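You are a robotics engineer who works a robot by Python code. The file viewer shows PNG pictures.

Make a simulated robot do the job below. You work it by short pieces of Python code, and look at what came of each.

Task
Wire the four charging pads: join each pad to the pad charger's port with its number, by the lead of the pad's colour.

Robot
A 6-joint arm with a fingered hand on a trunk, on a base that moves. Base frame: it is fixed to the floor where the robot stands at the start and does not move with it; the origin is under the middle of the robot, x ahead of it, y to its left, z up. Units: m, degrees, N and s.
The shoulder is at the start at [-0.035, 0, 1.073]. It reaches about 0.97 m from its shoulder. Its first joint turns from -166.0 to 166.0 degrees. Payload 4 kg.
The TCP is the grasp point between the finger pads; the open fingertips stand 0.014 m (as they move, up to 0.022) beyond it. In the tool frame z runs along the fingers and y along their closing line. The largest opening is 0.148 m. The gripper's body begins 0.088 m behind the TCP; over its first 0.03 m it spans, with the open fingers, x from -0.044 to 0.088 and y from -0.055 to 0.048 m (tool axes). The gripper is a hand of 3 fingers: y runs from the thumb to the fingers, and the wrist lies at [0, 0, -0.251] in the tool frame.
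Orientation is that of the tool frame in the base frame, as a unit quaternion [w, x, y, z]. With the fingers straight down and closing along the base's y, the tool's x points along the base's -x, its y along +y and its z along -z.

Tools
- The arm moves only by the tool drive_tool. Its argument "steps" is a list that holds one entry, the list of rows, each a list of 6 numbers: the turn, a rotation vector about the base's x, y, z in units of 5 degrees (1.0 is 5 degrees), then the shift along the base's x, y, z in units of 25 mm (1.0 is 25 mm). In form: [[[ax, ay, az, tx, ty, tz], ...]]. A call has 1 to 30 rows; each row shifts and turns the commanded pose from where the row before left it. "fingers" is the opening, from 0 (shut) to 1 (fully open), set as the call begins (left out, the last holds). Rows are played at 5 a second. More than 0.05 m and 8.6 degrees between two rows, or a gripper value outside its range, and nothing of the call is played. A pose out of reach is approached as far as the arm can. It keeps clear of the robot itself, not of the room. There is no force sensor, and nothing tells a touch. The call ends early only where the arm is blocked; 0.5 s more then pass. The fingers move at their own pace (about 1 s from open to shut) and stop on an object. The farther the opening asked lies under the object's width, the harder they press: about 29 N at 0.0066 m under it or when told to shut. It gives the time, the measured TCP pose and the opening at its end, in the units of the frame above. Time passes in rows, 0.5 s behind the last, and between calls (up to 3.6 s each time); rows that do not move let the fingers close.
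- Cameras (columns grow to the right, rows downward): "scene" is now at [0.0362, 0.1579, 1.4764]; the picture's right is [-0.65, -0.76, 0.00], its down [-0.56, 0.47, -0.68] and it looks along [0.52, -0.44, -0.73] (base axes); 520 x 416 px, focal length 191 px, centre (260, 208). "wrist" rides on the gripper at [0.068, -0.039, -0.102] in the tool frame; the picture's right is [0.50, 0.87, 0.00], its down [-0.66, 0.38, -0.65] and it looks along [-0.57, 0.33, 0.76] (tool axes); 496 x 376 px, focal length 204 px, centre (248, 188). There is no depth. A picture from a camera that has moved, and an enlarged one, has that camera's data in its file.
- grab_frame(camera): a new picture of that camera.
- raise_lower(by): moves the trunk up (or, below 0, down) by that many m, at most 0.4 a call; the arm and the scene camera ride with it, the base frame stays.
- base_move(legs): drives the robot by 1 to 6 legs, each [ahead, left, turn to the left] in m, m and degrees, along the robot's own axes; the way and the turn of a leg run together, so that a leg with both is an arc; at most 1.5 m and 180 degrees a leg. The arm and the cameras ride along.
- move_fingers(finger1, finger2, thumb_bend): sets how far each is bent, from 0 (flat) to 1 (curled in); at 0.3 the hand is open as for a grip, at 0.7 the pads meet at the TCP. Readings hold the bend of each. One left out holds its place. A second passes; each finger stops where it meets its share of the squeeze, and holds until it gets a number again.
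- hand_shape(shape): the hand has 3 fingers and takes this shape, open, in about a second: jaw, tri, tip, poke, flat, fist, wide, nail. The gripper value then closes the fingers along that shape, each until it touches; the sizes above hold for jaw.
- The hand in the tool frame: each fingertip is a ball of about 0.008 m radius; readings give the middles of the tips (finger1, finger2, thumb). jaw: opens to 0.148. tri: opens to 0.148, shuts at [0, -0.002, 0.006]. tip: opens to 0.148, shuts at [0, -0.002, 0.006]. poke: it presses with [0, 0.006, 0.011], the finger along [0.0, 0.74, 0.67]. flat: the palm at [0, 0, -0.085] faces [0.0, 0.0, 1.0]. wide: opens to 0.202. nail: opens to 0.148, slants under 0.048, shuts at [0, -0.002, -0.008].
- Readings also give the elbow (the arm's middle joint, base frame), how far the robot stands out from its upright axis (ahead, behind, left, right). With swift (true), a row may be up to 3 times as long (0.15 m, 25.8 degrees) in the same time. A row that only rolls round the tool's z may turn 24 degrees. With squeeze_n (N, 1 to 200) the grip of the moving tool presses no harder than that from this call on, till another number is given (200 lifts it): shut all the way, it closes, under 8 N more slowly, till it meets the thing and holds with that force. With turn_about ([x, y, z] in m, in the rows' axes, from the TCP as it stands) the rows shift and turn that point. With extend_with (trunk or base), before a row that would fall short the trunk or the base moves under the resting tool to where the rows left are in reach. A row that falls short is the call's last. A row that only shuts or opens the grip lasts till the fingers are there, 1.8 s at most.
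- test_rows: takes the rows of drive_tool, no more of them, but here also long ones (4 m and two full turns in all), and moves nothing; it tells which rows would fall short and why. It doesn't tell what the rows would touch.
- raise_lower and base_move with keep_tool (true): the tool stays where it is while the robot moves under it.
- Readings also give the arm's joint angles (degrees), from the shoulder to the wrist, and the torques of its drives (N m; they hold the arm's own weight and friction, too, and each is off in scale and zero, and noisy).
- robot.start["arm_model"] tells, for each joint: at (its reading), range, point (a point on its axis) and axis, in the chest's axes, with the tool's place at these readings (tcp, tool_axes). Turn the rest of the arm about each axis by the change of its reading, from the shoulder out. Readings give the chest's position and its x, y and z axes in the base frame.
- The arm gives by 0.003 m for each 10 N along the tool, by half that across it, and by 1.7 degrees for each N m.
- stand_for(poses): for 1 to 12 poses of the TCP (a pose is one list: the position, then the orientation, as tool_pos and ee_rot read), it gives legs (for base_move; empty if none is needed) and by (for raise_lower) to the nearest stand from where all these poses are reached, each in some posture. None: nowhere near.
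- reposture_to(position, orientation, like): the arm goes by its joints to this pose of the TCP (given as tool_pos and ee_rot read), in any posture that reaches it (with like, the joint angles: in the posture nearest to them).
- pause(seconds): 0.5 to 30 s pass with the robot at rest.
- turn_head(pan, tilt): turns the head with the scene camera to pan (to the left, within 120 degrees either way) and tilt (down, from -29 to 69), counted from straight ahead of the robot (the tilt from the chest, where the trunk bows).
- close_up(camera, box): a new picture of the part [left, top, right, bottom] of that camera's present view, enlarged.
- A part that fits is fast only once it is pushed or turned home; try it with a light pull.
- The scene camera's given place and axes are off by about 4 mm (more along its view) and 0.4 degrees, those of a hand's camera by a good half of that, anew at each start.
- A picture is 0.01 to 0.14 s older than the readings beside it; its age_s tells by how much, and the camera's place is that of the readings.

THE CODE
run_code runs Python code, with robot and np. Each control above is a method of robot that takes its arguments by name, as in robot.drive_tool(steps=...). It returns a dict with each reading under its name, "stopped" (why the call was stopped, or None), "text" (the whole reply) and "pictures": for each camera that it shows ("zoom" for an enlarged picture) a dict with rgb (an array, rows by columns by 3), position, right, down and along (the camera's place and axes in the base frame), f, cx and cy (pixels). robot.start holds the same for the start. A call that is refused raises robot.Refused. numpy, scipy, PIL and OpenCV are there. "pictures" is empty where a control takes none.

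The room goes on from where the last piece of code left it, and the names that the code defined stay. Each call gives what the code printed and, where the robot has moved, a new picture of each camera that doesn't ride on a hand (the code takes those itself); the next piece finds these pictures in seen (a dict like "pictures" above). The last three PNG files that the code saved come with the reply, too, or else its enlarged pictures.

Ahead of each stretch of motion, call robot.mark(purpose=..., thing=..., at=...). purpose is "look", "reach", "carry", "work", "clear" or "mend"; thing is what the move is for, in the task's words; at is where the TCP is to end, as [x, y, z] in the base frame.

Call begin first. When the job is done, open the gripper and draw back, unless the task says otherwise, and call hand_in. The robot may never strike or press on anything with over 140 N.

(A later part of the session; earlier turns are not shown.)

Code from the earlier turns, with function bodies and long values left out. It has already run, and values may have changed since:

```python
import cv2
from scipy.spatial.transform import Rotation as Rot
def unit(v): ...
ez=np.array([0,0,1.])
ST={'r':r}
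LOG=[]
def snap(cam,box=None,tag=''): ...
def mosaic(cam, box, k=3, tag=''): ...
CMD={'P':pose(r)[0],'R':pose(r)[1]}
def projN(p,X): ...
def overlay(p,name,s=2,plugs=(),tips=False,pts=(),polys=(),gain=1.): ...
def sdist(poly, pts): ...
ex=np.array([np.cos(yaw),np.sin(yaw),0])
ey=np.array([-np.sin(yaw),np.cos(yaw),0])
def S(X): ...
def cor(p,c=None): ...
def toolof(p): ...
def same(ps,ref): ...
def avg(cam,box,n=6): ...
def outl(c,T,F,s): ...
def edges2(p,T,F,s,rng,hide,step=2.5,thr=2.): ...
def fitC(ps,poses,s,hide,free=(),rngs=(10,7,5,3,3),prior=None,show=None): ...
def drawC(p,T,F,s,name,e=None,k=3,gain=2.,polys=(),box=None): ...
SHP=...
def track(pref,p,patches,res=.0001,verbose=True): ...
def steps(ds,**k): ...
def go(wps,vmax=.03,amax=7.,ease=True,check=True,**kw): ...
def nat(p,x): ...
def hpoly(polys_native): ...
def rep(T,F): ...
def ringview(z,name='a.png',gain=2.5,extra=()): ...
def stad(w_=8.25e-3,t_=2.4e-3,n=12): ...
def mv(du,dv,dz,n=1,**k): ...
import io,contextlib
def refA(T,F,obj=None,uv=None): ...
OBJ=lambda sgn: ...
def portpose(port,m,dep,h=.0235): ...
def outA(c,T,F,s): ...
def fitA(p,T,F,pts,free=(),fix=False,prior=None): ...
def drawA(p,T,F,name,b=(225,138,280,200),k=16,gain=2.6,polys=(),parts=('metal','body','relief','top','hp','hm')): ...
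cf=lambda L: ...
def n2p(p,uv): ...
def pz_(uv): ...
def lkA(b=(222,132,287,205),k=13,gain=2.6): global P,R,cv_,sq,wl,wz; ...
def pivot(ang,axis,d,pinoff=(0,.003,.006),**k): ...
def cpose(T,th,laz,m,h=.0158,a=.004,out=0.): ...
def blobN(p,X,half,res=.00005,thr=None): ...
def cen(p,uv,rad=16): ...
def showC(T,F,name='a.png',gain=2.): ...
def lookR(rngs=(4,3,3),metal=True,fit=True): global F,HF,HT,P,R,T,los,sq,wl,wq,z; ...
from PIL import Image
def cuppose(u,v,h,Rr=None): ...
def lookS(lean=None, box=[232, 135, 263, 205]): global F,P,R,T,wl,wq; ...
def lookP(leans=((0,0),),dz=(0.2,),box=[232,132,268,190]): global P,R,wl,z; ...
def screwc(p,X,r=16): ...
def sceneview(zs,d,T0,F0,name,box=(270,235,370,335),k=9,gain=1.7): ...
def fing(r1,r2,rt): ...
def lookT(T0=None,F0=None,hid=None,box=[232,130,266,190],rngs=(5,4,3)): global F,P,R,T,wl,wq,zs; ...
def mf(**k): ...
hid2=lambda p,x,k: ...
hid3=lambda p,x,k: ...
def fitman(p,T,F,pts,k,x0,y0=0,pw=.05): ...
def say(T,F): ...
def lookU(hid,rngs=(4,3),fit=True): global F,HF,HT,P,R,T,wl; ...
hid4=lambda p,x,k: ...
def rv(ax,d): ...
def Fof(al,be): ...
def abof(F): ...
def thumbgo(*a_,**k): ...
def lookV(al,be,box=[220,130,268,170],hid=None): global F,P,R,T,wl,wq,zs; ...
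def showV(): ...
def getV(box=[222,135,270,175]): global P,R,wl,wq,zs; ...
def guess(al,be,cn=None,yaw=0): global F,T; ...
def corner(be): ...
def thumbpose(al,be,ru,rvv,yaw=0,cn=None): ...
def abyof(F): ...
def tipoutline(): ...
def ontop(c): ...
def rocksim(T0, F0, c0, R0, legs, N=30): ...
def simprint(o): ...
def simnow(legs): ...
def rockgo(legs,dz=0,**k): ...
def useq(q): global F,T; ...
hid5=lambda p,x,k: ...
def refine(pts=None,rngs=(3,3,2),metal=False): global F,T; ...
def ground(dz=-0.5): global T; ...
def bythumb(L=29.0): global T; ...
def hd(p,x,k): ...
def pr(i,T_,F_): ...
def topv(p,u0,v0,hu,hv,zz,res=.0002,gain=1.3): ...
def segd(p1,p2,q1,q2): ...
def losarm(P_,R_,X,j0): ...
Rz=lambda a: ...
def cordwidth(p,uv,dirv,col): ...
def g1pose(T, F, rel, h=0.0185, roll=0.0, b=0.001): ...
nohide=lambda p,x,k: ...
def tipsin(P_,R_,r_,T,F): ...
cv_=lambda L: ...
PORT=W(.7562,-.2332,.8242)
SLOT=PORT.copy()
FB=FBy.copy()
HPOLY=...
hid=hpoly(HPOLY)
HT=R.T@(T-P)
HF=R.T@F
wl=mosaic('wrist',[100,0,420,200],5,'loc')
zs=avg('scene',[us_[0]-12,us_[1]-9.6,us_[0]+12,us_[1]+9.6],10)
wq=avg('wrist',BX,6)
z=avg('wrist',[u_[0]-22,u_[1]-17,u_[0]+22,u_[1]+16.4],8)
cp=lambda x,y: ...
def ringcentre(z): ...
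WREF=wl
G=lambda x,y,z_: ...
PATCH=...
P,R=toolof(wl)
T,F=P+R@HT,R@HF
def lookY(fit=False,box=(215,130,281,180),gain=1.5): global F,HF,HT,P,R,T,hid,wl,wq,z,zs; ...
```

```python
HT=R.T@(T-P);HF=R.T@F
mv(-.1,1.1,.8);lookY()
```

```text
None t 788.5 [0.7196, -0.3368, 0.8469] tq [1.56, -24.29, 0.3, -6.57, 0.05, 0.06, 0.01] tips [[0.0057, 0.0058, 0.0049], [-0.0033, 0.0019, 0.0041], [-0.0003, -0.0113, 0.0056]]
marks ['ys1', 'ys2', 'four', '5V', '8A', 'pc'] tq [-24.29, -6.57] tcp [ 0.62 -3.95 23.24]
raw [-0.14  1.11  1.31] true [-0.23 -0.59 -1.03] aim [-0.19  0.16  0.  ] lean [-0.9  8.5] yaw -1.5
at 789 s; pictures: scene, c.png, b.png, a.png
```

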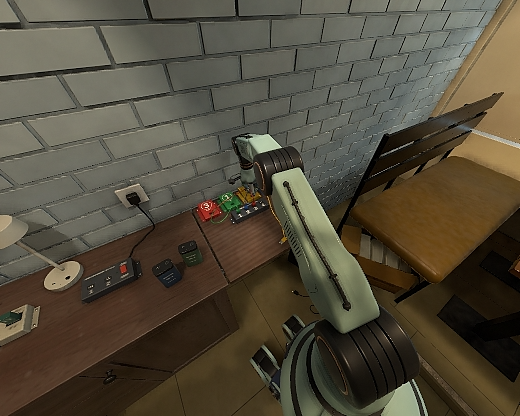

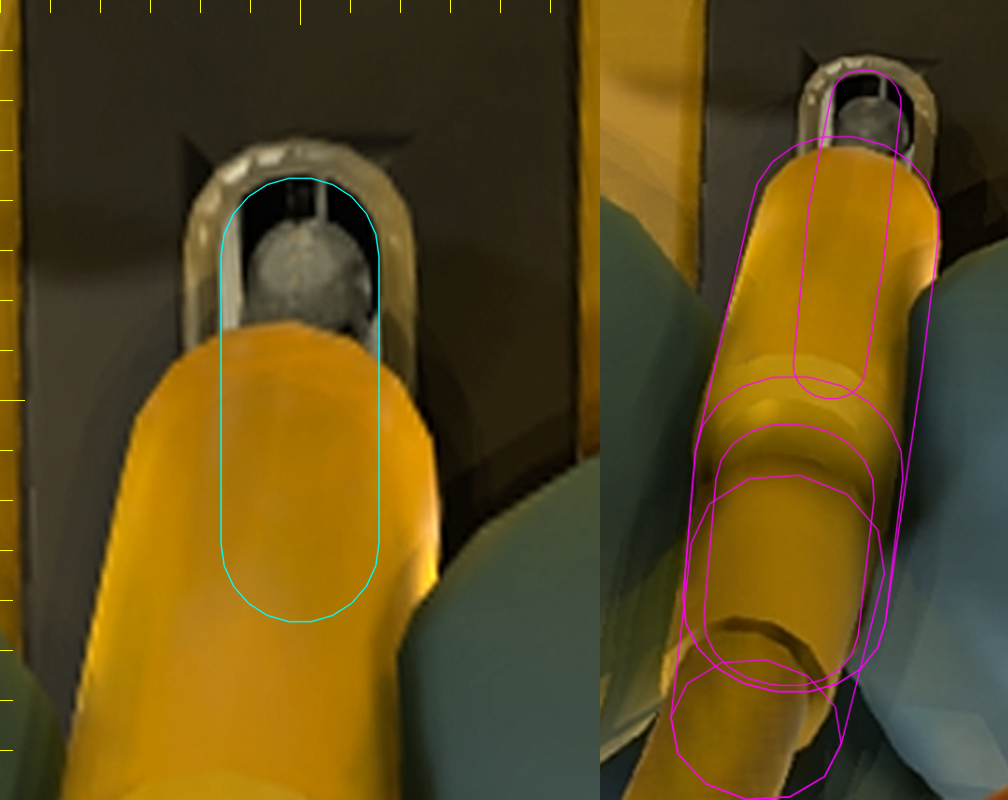

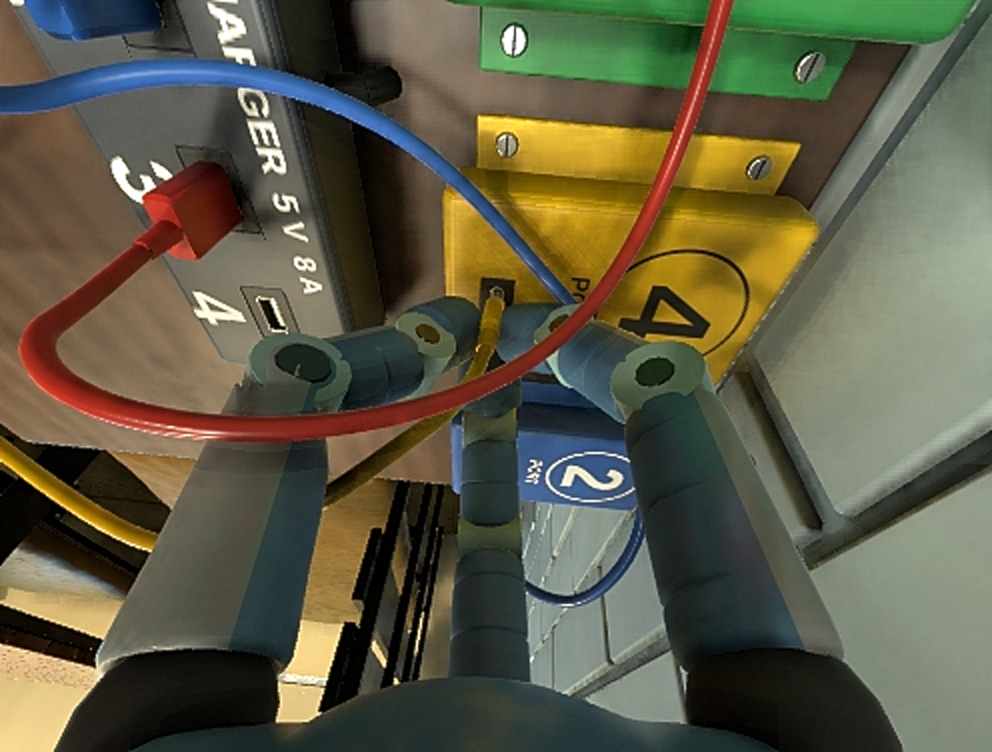

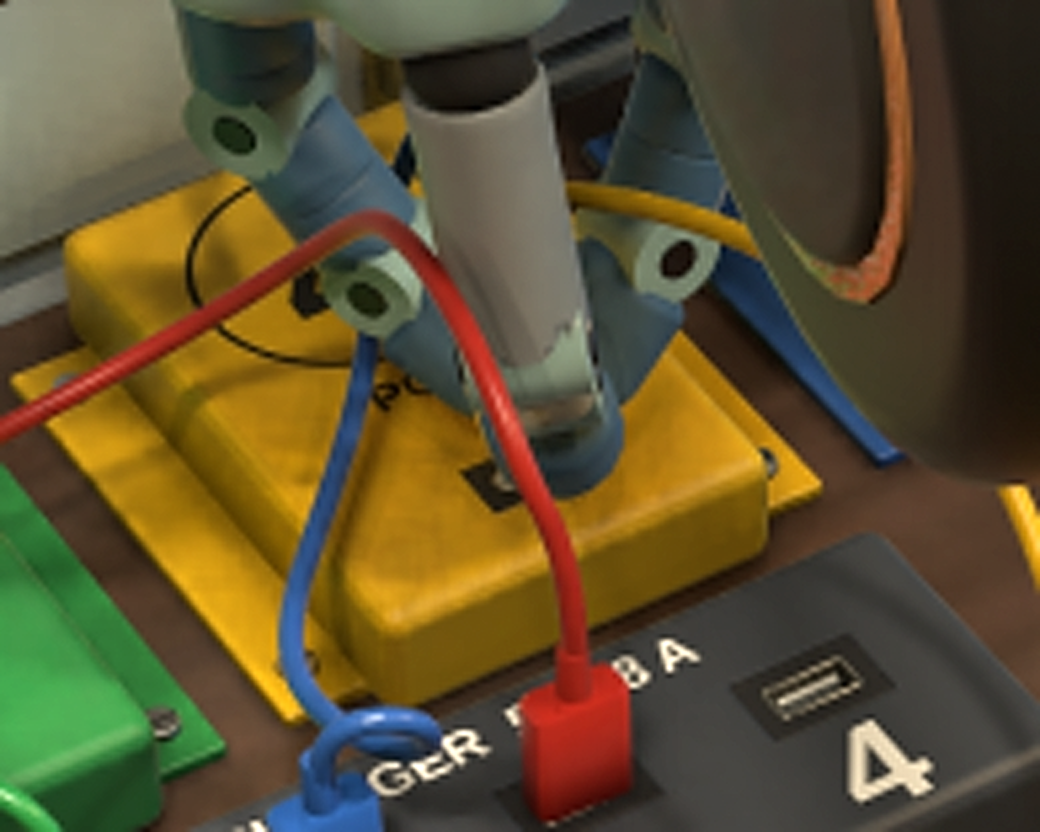

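```python
best=None
for a_ in (3,5,7,9):
    Q=Rot.from_rotvec(-ex*np.radians(a_)).as_matrix();C=T-F[:,2]*.016
    with contextlib.redirect_stdout(io.StringIO()): (po,),_=fitC([wq],[(C+Q@F[:,2]*.016,Q@F)],SHP,hid,rngs=(5,4,3,3))
    E=edges2(wq,*po,SHP,3,hid);H=outl(cor(wq),*po,SHP);sc_=sum((np.abs(sdist(H[k],E[k]))<.7).sum() for k in H if len(E[k]));print(a_,sc_);say(*po)
    if best is None or sc_>best[0]: best=(sc_,po,E)
T,F=best[1];drawC(wq,T,F,SHP,'a.png',best[2],gain=1.5);rep(T,F)
```

```text
3 188
raw [0.05 0.06 1.37] true [-0.03 -1.66 -0.97] aim [-0.   -0.95  0.  ] lean [-1.9 12.3] yaw -3.1
5 193
raw [ 0.01 -0.07  1.16] true [-0.07 -1.79 -1.18] aim [-0.03 -0.92  0.  ] lean [-1.9 12.2] yaw -3.6
7 123
raw [ 0.01 -0.25  1.51] true [-0.07 -1.97 -0.83] aim [-0.04 -1.37  0.  ] lean [-1.6 14.3] yaw -2.7
9 120
raw [-0.01 -0.36  1.85] true [-0.09 -2.08 -0.48] aim [-0.07 -1.73  0.  ] lean [-1.3 15.9] yaw -2.7
tip cam,thin,down [ 6.04  1.41 21.55] tilt to cam, to f1 [-6.8  5.7] roll 8.2 tips [[-4.8, 8.8, -15.3], [-11.7, 1.9, -16.2], [-3.9, -9.3, -16.8]]
at 789 s; pictures: a.png
```

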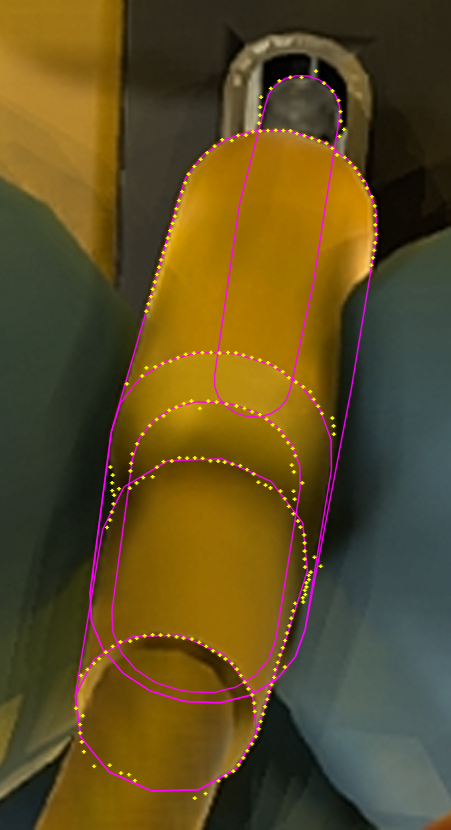

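```python
HT=R.T@(T-P);HF=R.T@F
Fn=Rot.from_rotvec(ez*np.radians(1.5)).as_matrix()@Rot.from_rotvec(ex*np.radians(8)).as_matrix()@F;print(np.degrees(-S(Fn[:,2])[:2]))
piv=T+unit(T-cor(wq)['position'])*.002;arm=piv-P
Q=Fn@F.T;P1=CMD['P']+ez*.0012;R1=CMD['R']
r=go([(P1,R1),(P1+arm-Q@arm+ey*.0012+ez*.0005,Q@R1)],vmax=.003,amax=4,ease=False);lookY(fit=True)
```

```text
[-2.0043  4.2262]
rows 3 t 789.4 pos [ 0.7187 -0.3368  0.8471] err mm [ 0.5 -1.3 -1. ] deg [-0.28 -0.25 -0.14] j [22.9, 57.5, 0.0, 44.5, 4.4, 73.4, 7.8] tq [2.26, -25.0, 0.15, -7.45, 0.09, 0.07, -0.04] bend [0.7, 0.72, 0.68] tips [[0.0057, 0.0058, 0.0049], [-0.0033, 0.0019, 0.0041], [-0.0003, -0.0113, 0.0056]]
marks ['ys1', 'ys2', 'four', '5V', '8A'] tq [-25.0, -7.45] tcp [ 0.69 -4.82 23.7 ]
raw [-0.02  1.93  2.33] true [-0.04  0.54 -0.22] aim [-0.04  0.66  0.  ] lean [-2.3  4.6] yaw -2.0
tip cam,thin,down [ 7.13  1.13 22.01] tilt to cam, to f1 [-3.2  4.8] roll 6.1 tips [[-5.2, 8.7, -16.2], [-11.8, 1.6, -17.3], [-3.7, -9.3, -17.2]]
raw [-0.44  3.    1.93] true [-0.47  1.63 -0.63] aim [-0.47  1.97  0.  ] lean [-1.1  1.1] yaw -0.3
at 789 s; pictures: scene, c.png, b.png, a.png
```

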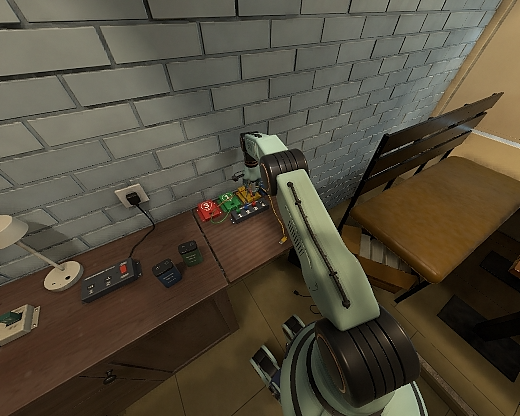

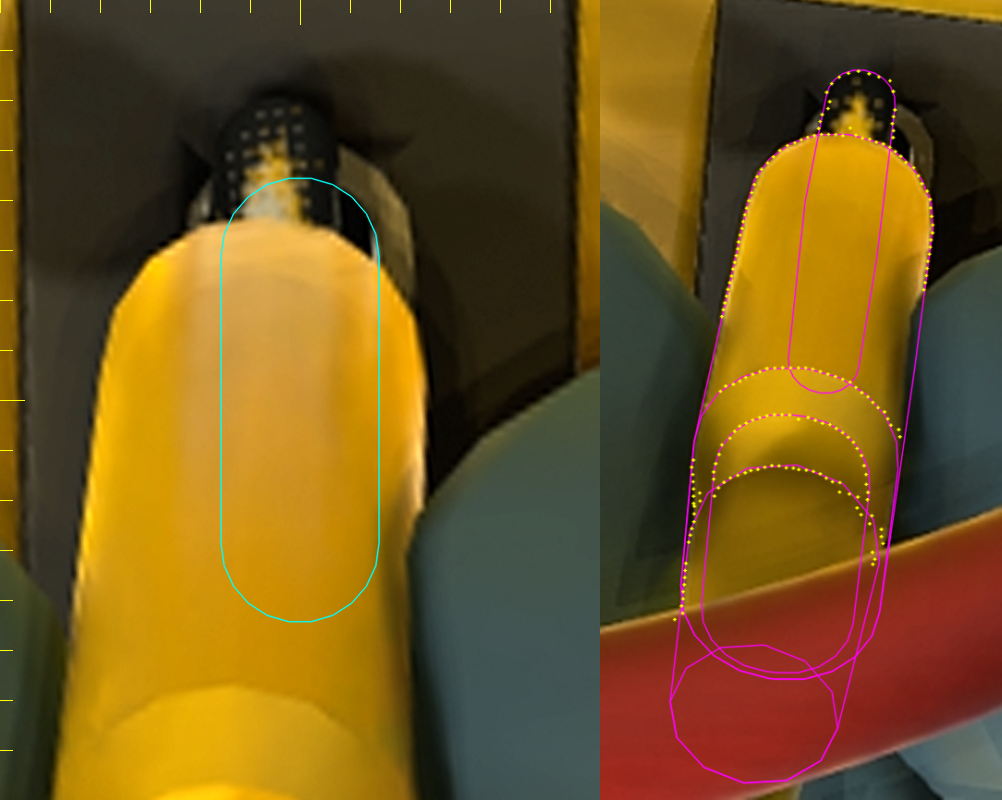

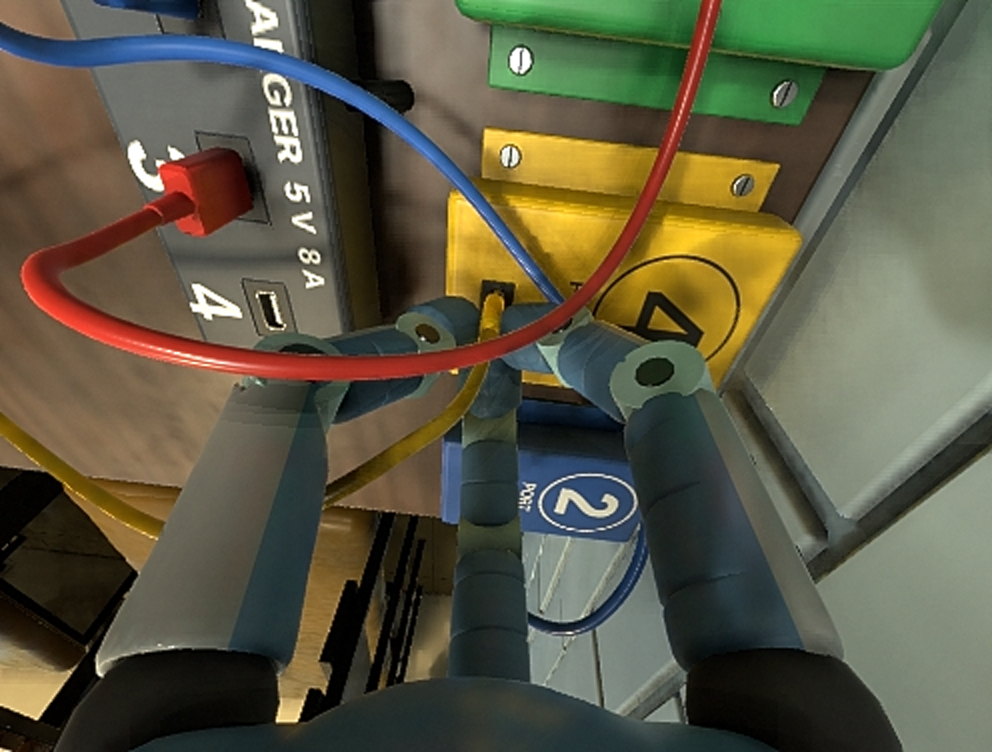

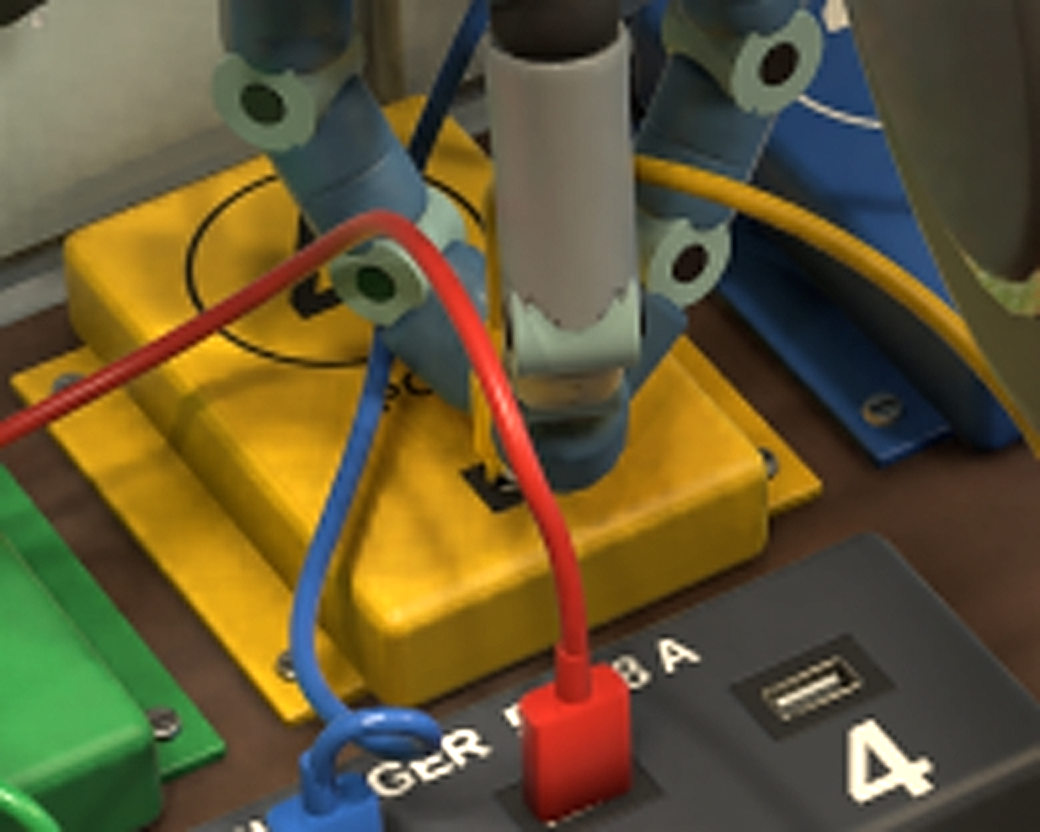

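```python
HT=R.T@(T-P);HF=R.T@F
mv(.4,-2.0,.3);lookY()
```

```text
None t 790.1 [0.72, -0.3396, 0.8465] tq [2.24, -24.53, 0.2, -7.6, -0.01, 0.07, 0.01] tips [[0.0057, 0.0058, 0.0049], [-0.0033, 0.0019, 0.0041], [-0.0003, -0.0113, 0.0056]]
marks ['ys1', 'ys2', 'four', '5V', '8A', 'pc'] tq [-24.53, -7.6] tcp [ 1.52 -7.33 24.08]
raw [0.38 0.47 2.3 ] true [ 0.35 -0.91 -0.26] aim [ 0.35 -0.77  0.  ] lean [-1.1  1.2] yaw -0.3
at 790 s; pictures: scene, c.png, b.png, a.png
```

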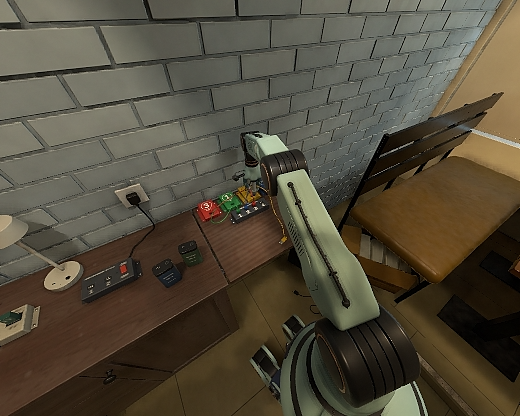

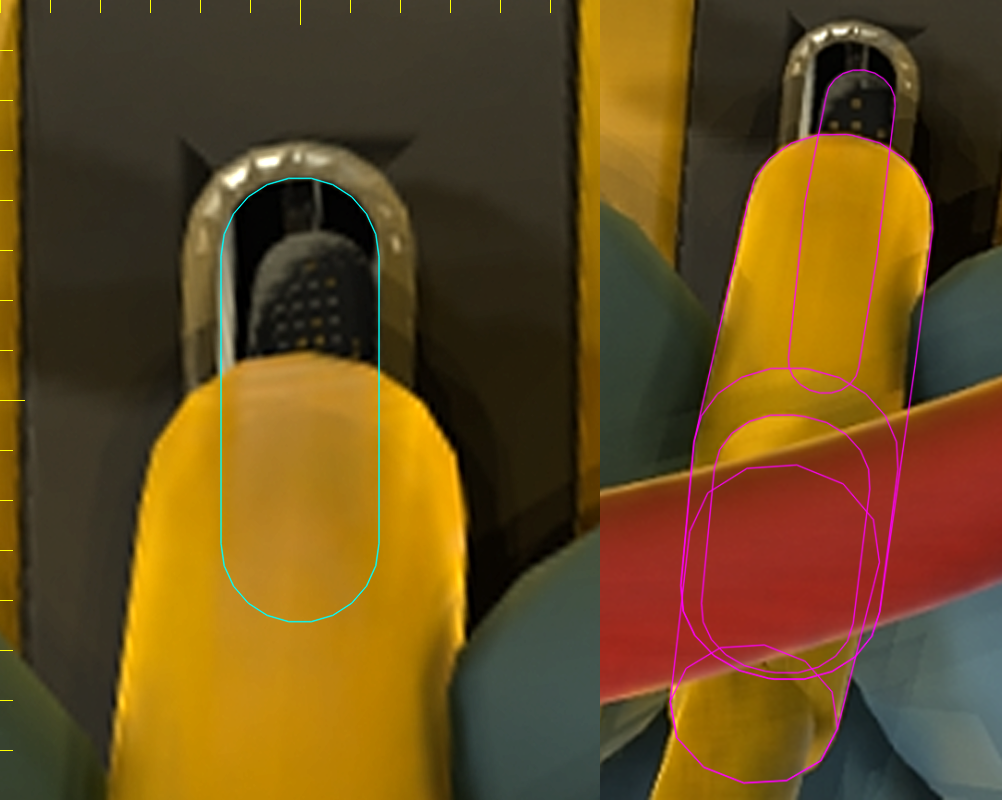

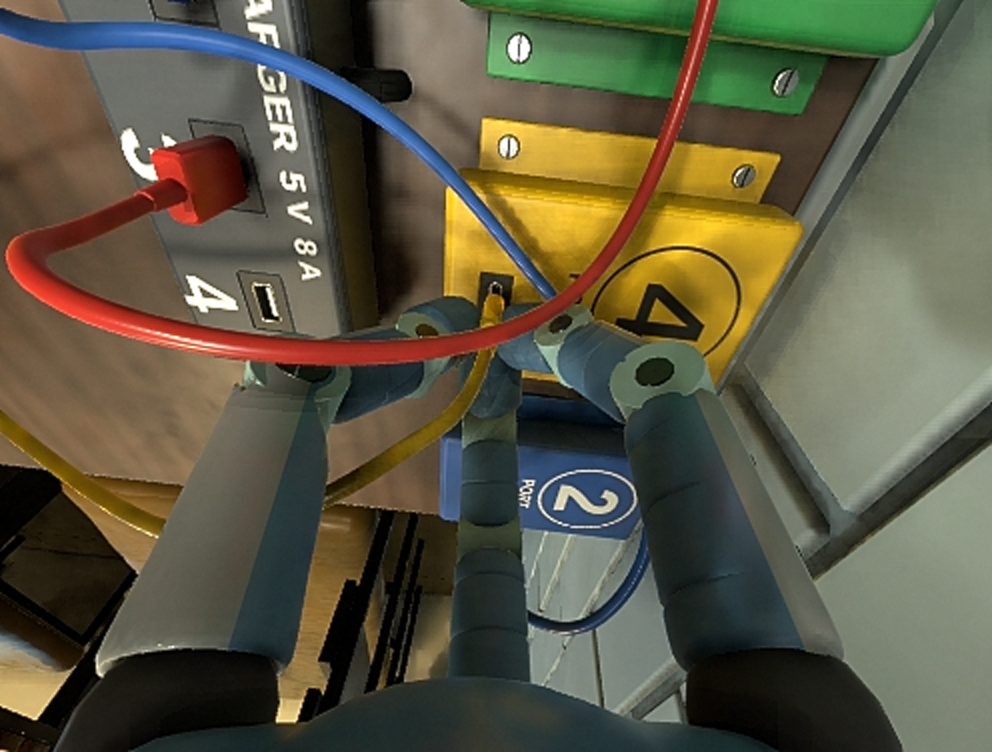

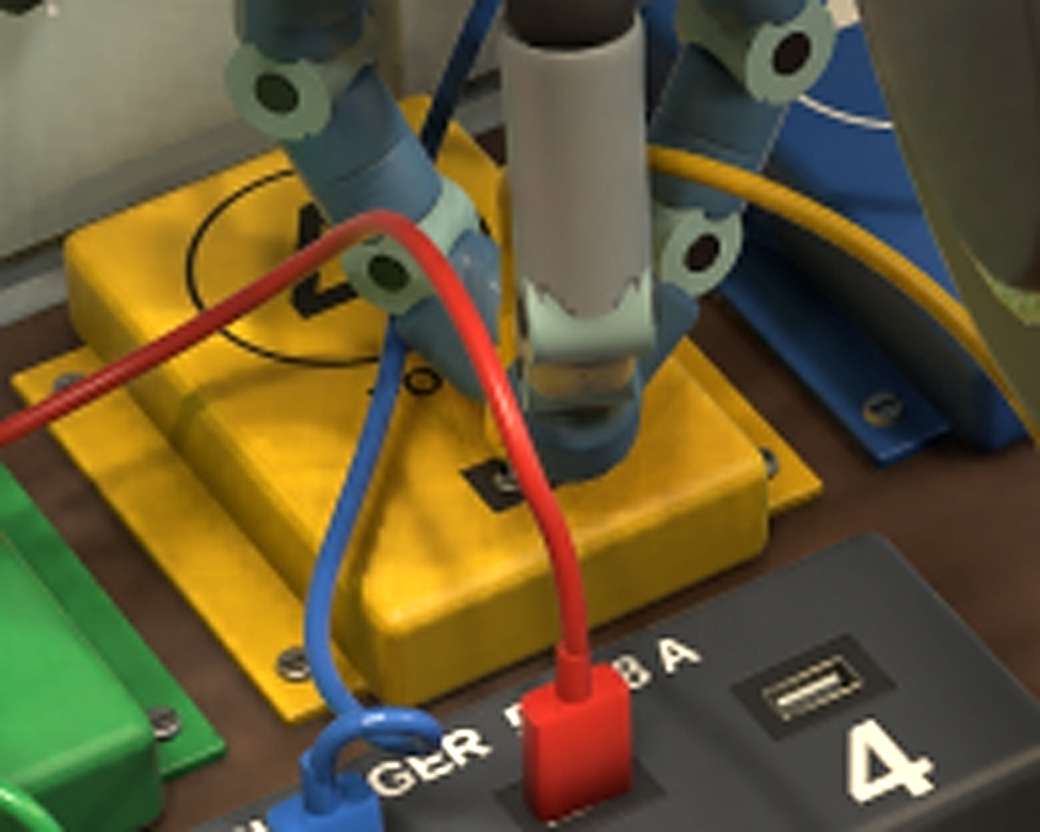

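```python
steps([(-ex*.35+ey*.55)*.001,-ez*.0015]);lookY(fit=True)
```

```text
None t 790.9 [0.7189, -0.3399, 0.845] tq [2.04, -23.97, 0.43, -6.96, 0.01, 0.13, 0.0] tips [[0.0057, 0.0058, 0.0049], [-0.0024, 0.0007, 0.0036], [-0.0003, -0.0113, 0.0056]]
marks ['ys1', 'ys2', 'four', '5V', '8A', 'pc'] tq [-23.97, -6.96] tcp [ 0.38 -7.59 22.63]
raw [-0.73  0.24  0.86] true [-0.77 -1.13 -1.7 ] aim [-0.75 -0.22  0.  ] lean [-1.1  1.1] yaw -0.3
tip cam,thin,down [ 7.44  1.99 21.75] tilt to cam, to f1 [-1.9  7.1] roll 5.7 tips [[-5.2, 8.5, -15.8], [-10.5, 0.7, -18.0], [-3.6, -9.5, -17.4]]
raw [0.11 0.63 1.07] true [ 0.09 -0.74 -1.49] aim [0.1  0.05 0.  ] lean [-3.3 -0.4] yaw -0.0
at 791 s; pictures: scene, c.png, b.png, a.png
```

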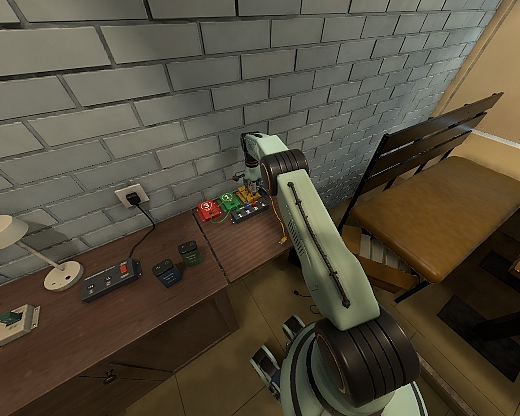

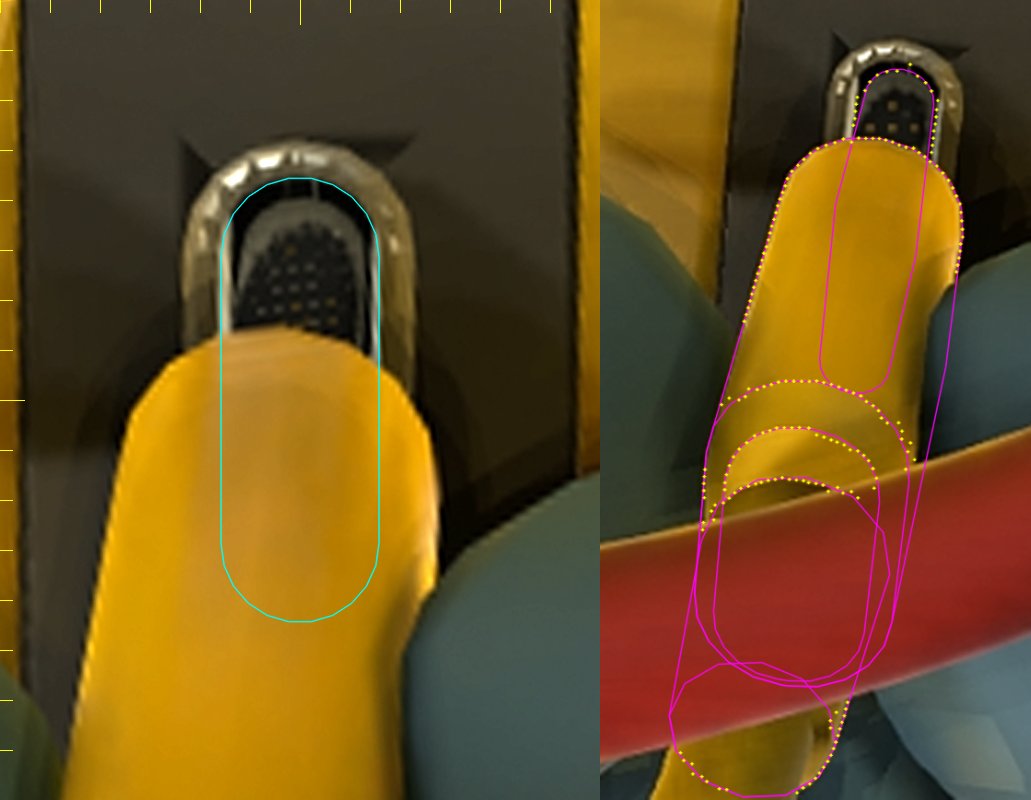

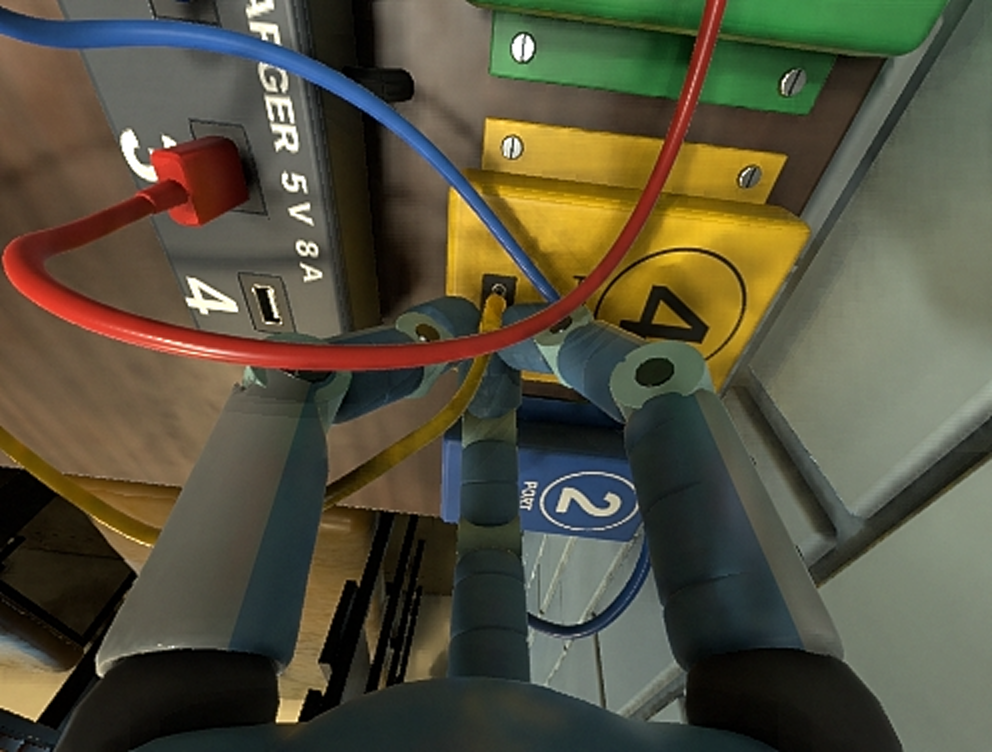

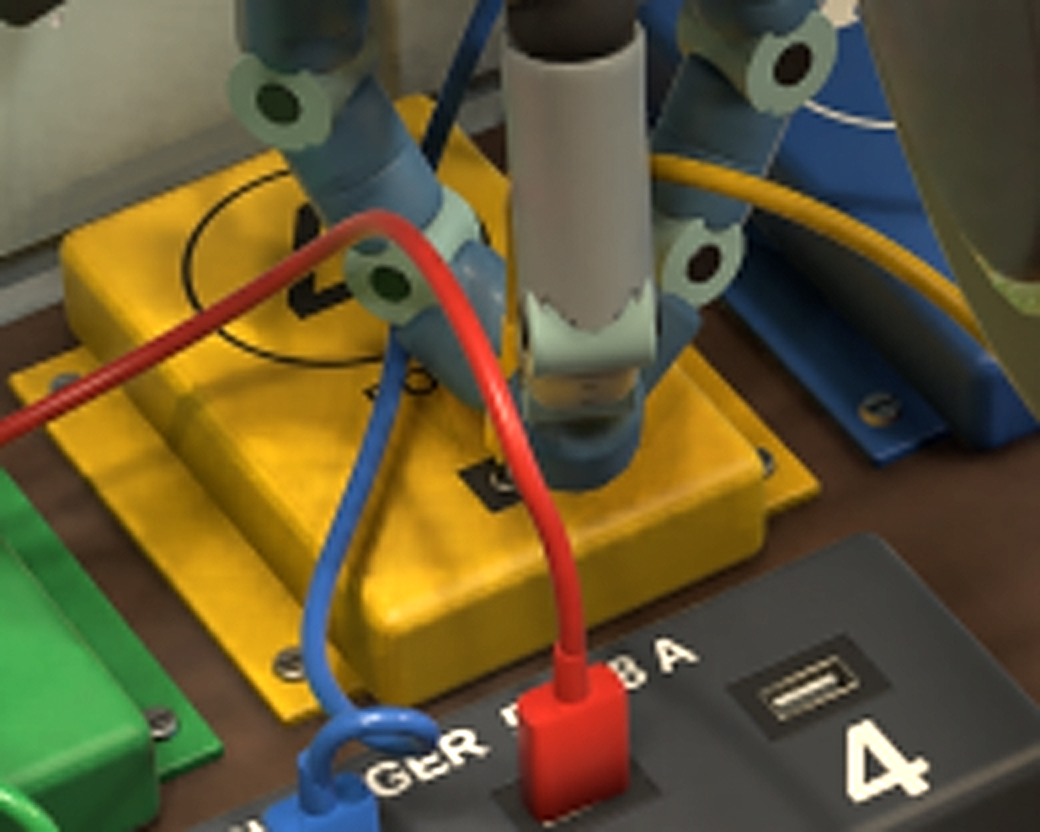

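```python
HT=R.T@(T-P);HF=R.T@F
mv(.6,.8,-1.4);lookY(fit=True)
```

```text
None t 791.6 [0.7192, -0.3392, 0.845] tq [1.73, -23.38, 0.29, -6.65, 0.19, -0.04, -0.01] tips [[0.0062, 0.0057, 0.0067], [-0.0024, 0.0007, 0.0036], [0.0001, -0.0099, 0.0059]]
marks ['ys1', 'ys2', 'four', '5V', '8A', 'pc'] tq [-23.38, -6.65] tcp [ 1.24 -6.38 22.47]
raw [0.94 1.82 0.9 ] true [ 0.92  0.45 -1.66] aim [0.94 1.33 0.  ] lean [-3.2 -0.3] yaw -0.0
tip cam,thin,down [ 6.71  1.06 21.73] tilt to cam, to f1 [-4.4  4.6] roll 7.3 tips [[-4.3, 8.7, -14.0], [-10.5, 1.1, -17.4], [-3.9, -7.9, -16.4]]
raw [0.1  1.   0.96] true [ 0.06 -0.38 -1.59] aim [0.08 0.48 0.  ] lean [-1.   2.4] yaw -1.4
at 792 s; pictures: scene, c.png, b.png, a.png
```

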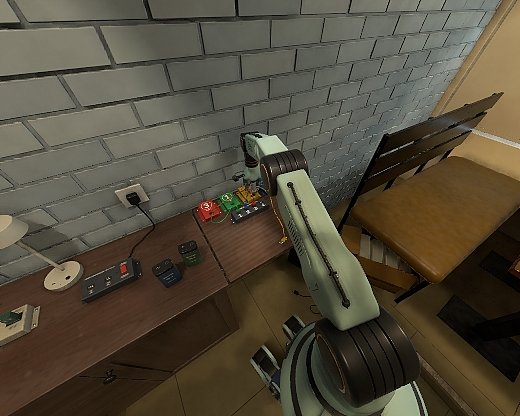

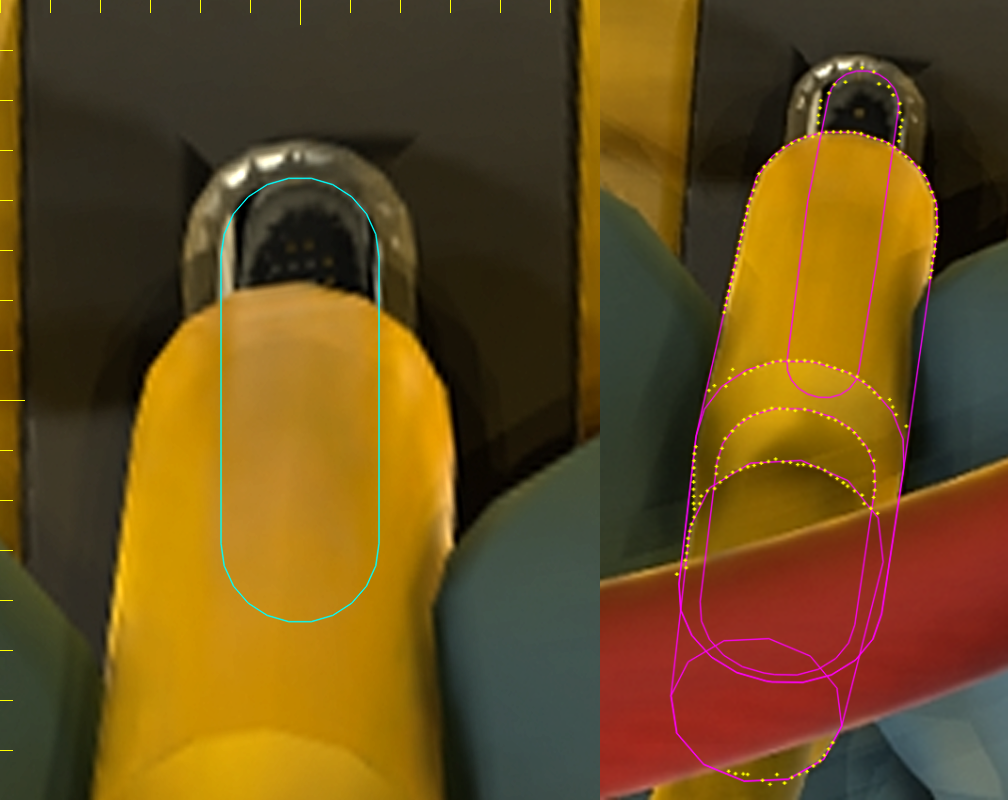

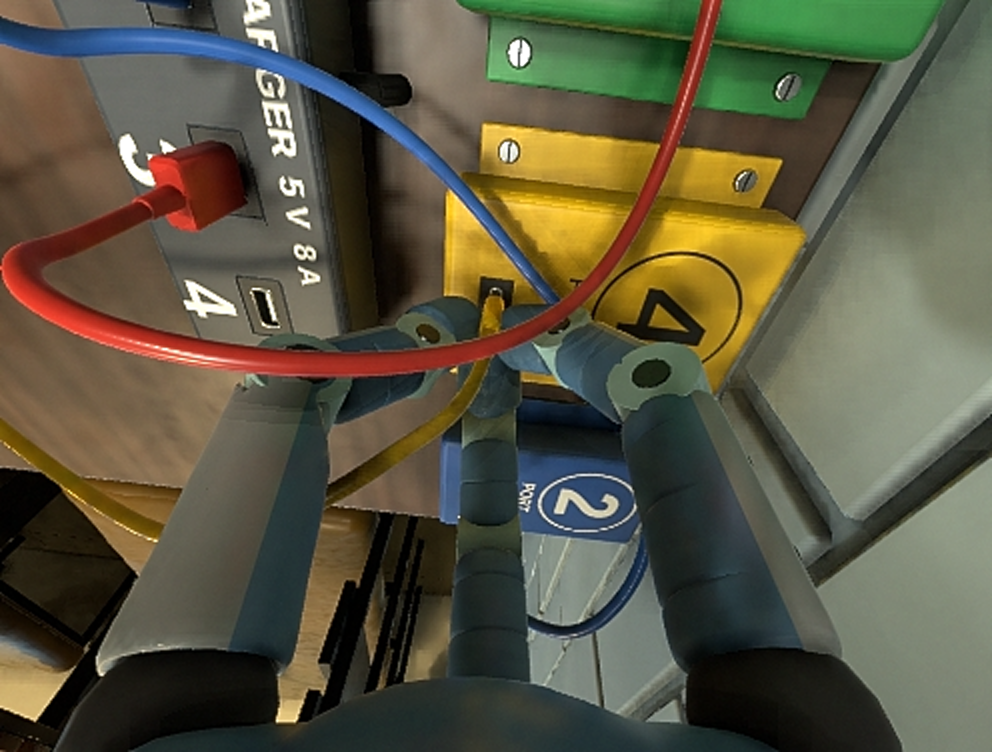

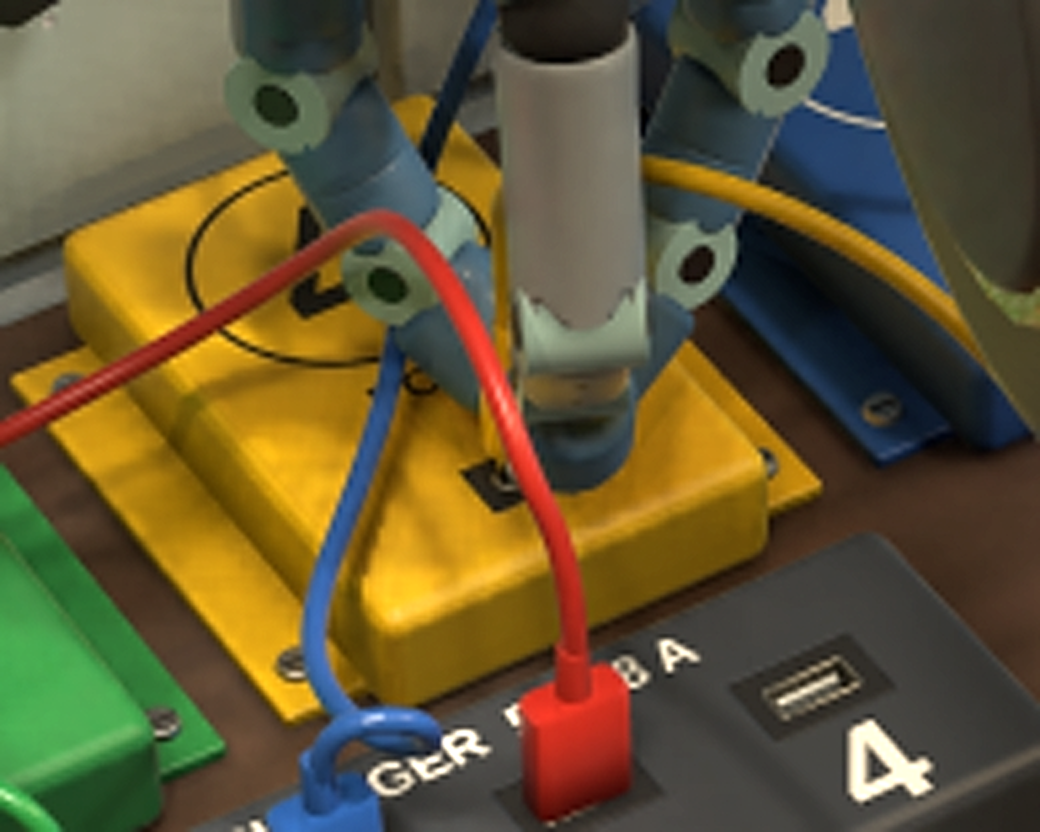

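```python
HT=R.T@(T-P);HF=R.T@F
mv(0,0,-1.3);lookY(fit=True)
```

```text
None t 792.1 [0.7205, -0.3388, 0.845] tq [1.03, -22.05, 0.14, -5.91, 0.37, -0.19, -0.03] tips [[0.0048, 0.0059, 0.0049], [-0.0024, 0.0007, 0.0036], [0.0001, -0.0099, 0.0059]]
marks ['ys1', 'ys2', 'four', '5V', '8A', 'pc'] tq [-22.05, -5.91] tcp [ 1.54 -5.94 21.4 ]
raw [ 0.4   1.45 -0.11] true [ 0.36  0.07 -2.66] aim [0.4  1.51 0.  ] lean [-1.   2.4] yaw -1.4
tip cam,thin,down [ 6.23  0.62 21.65] tilt to cam, to f1 [-5.6  3.6] roll 8.5 tips [[-5.4, 8.8, -15.7], [-10.3, 1.4, -17.2], [-3.9, -7.6, -16.1]]
raw [ 0.02  0.92 -0.01] true [-0.03 -0.47 -2.56] aim [0.02 0.93 0.  ] lean [-0.1  3.7] yaw -2.6
at 792 s; pictures: scene, c.png, b.png, a.png
```

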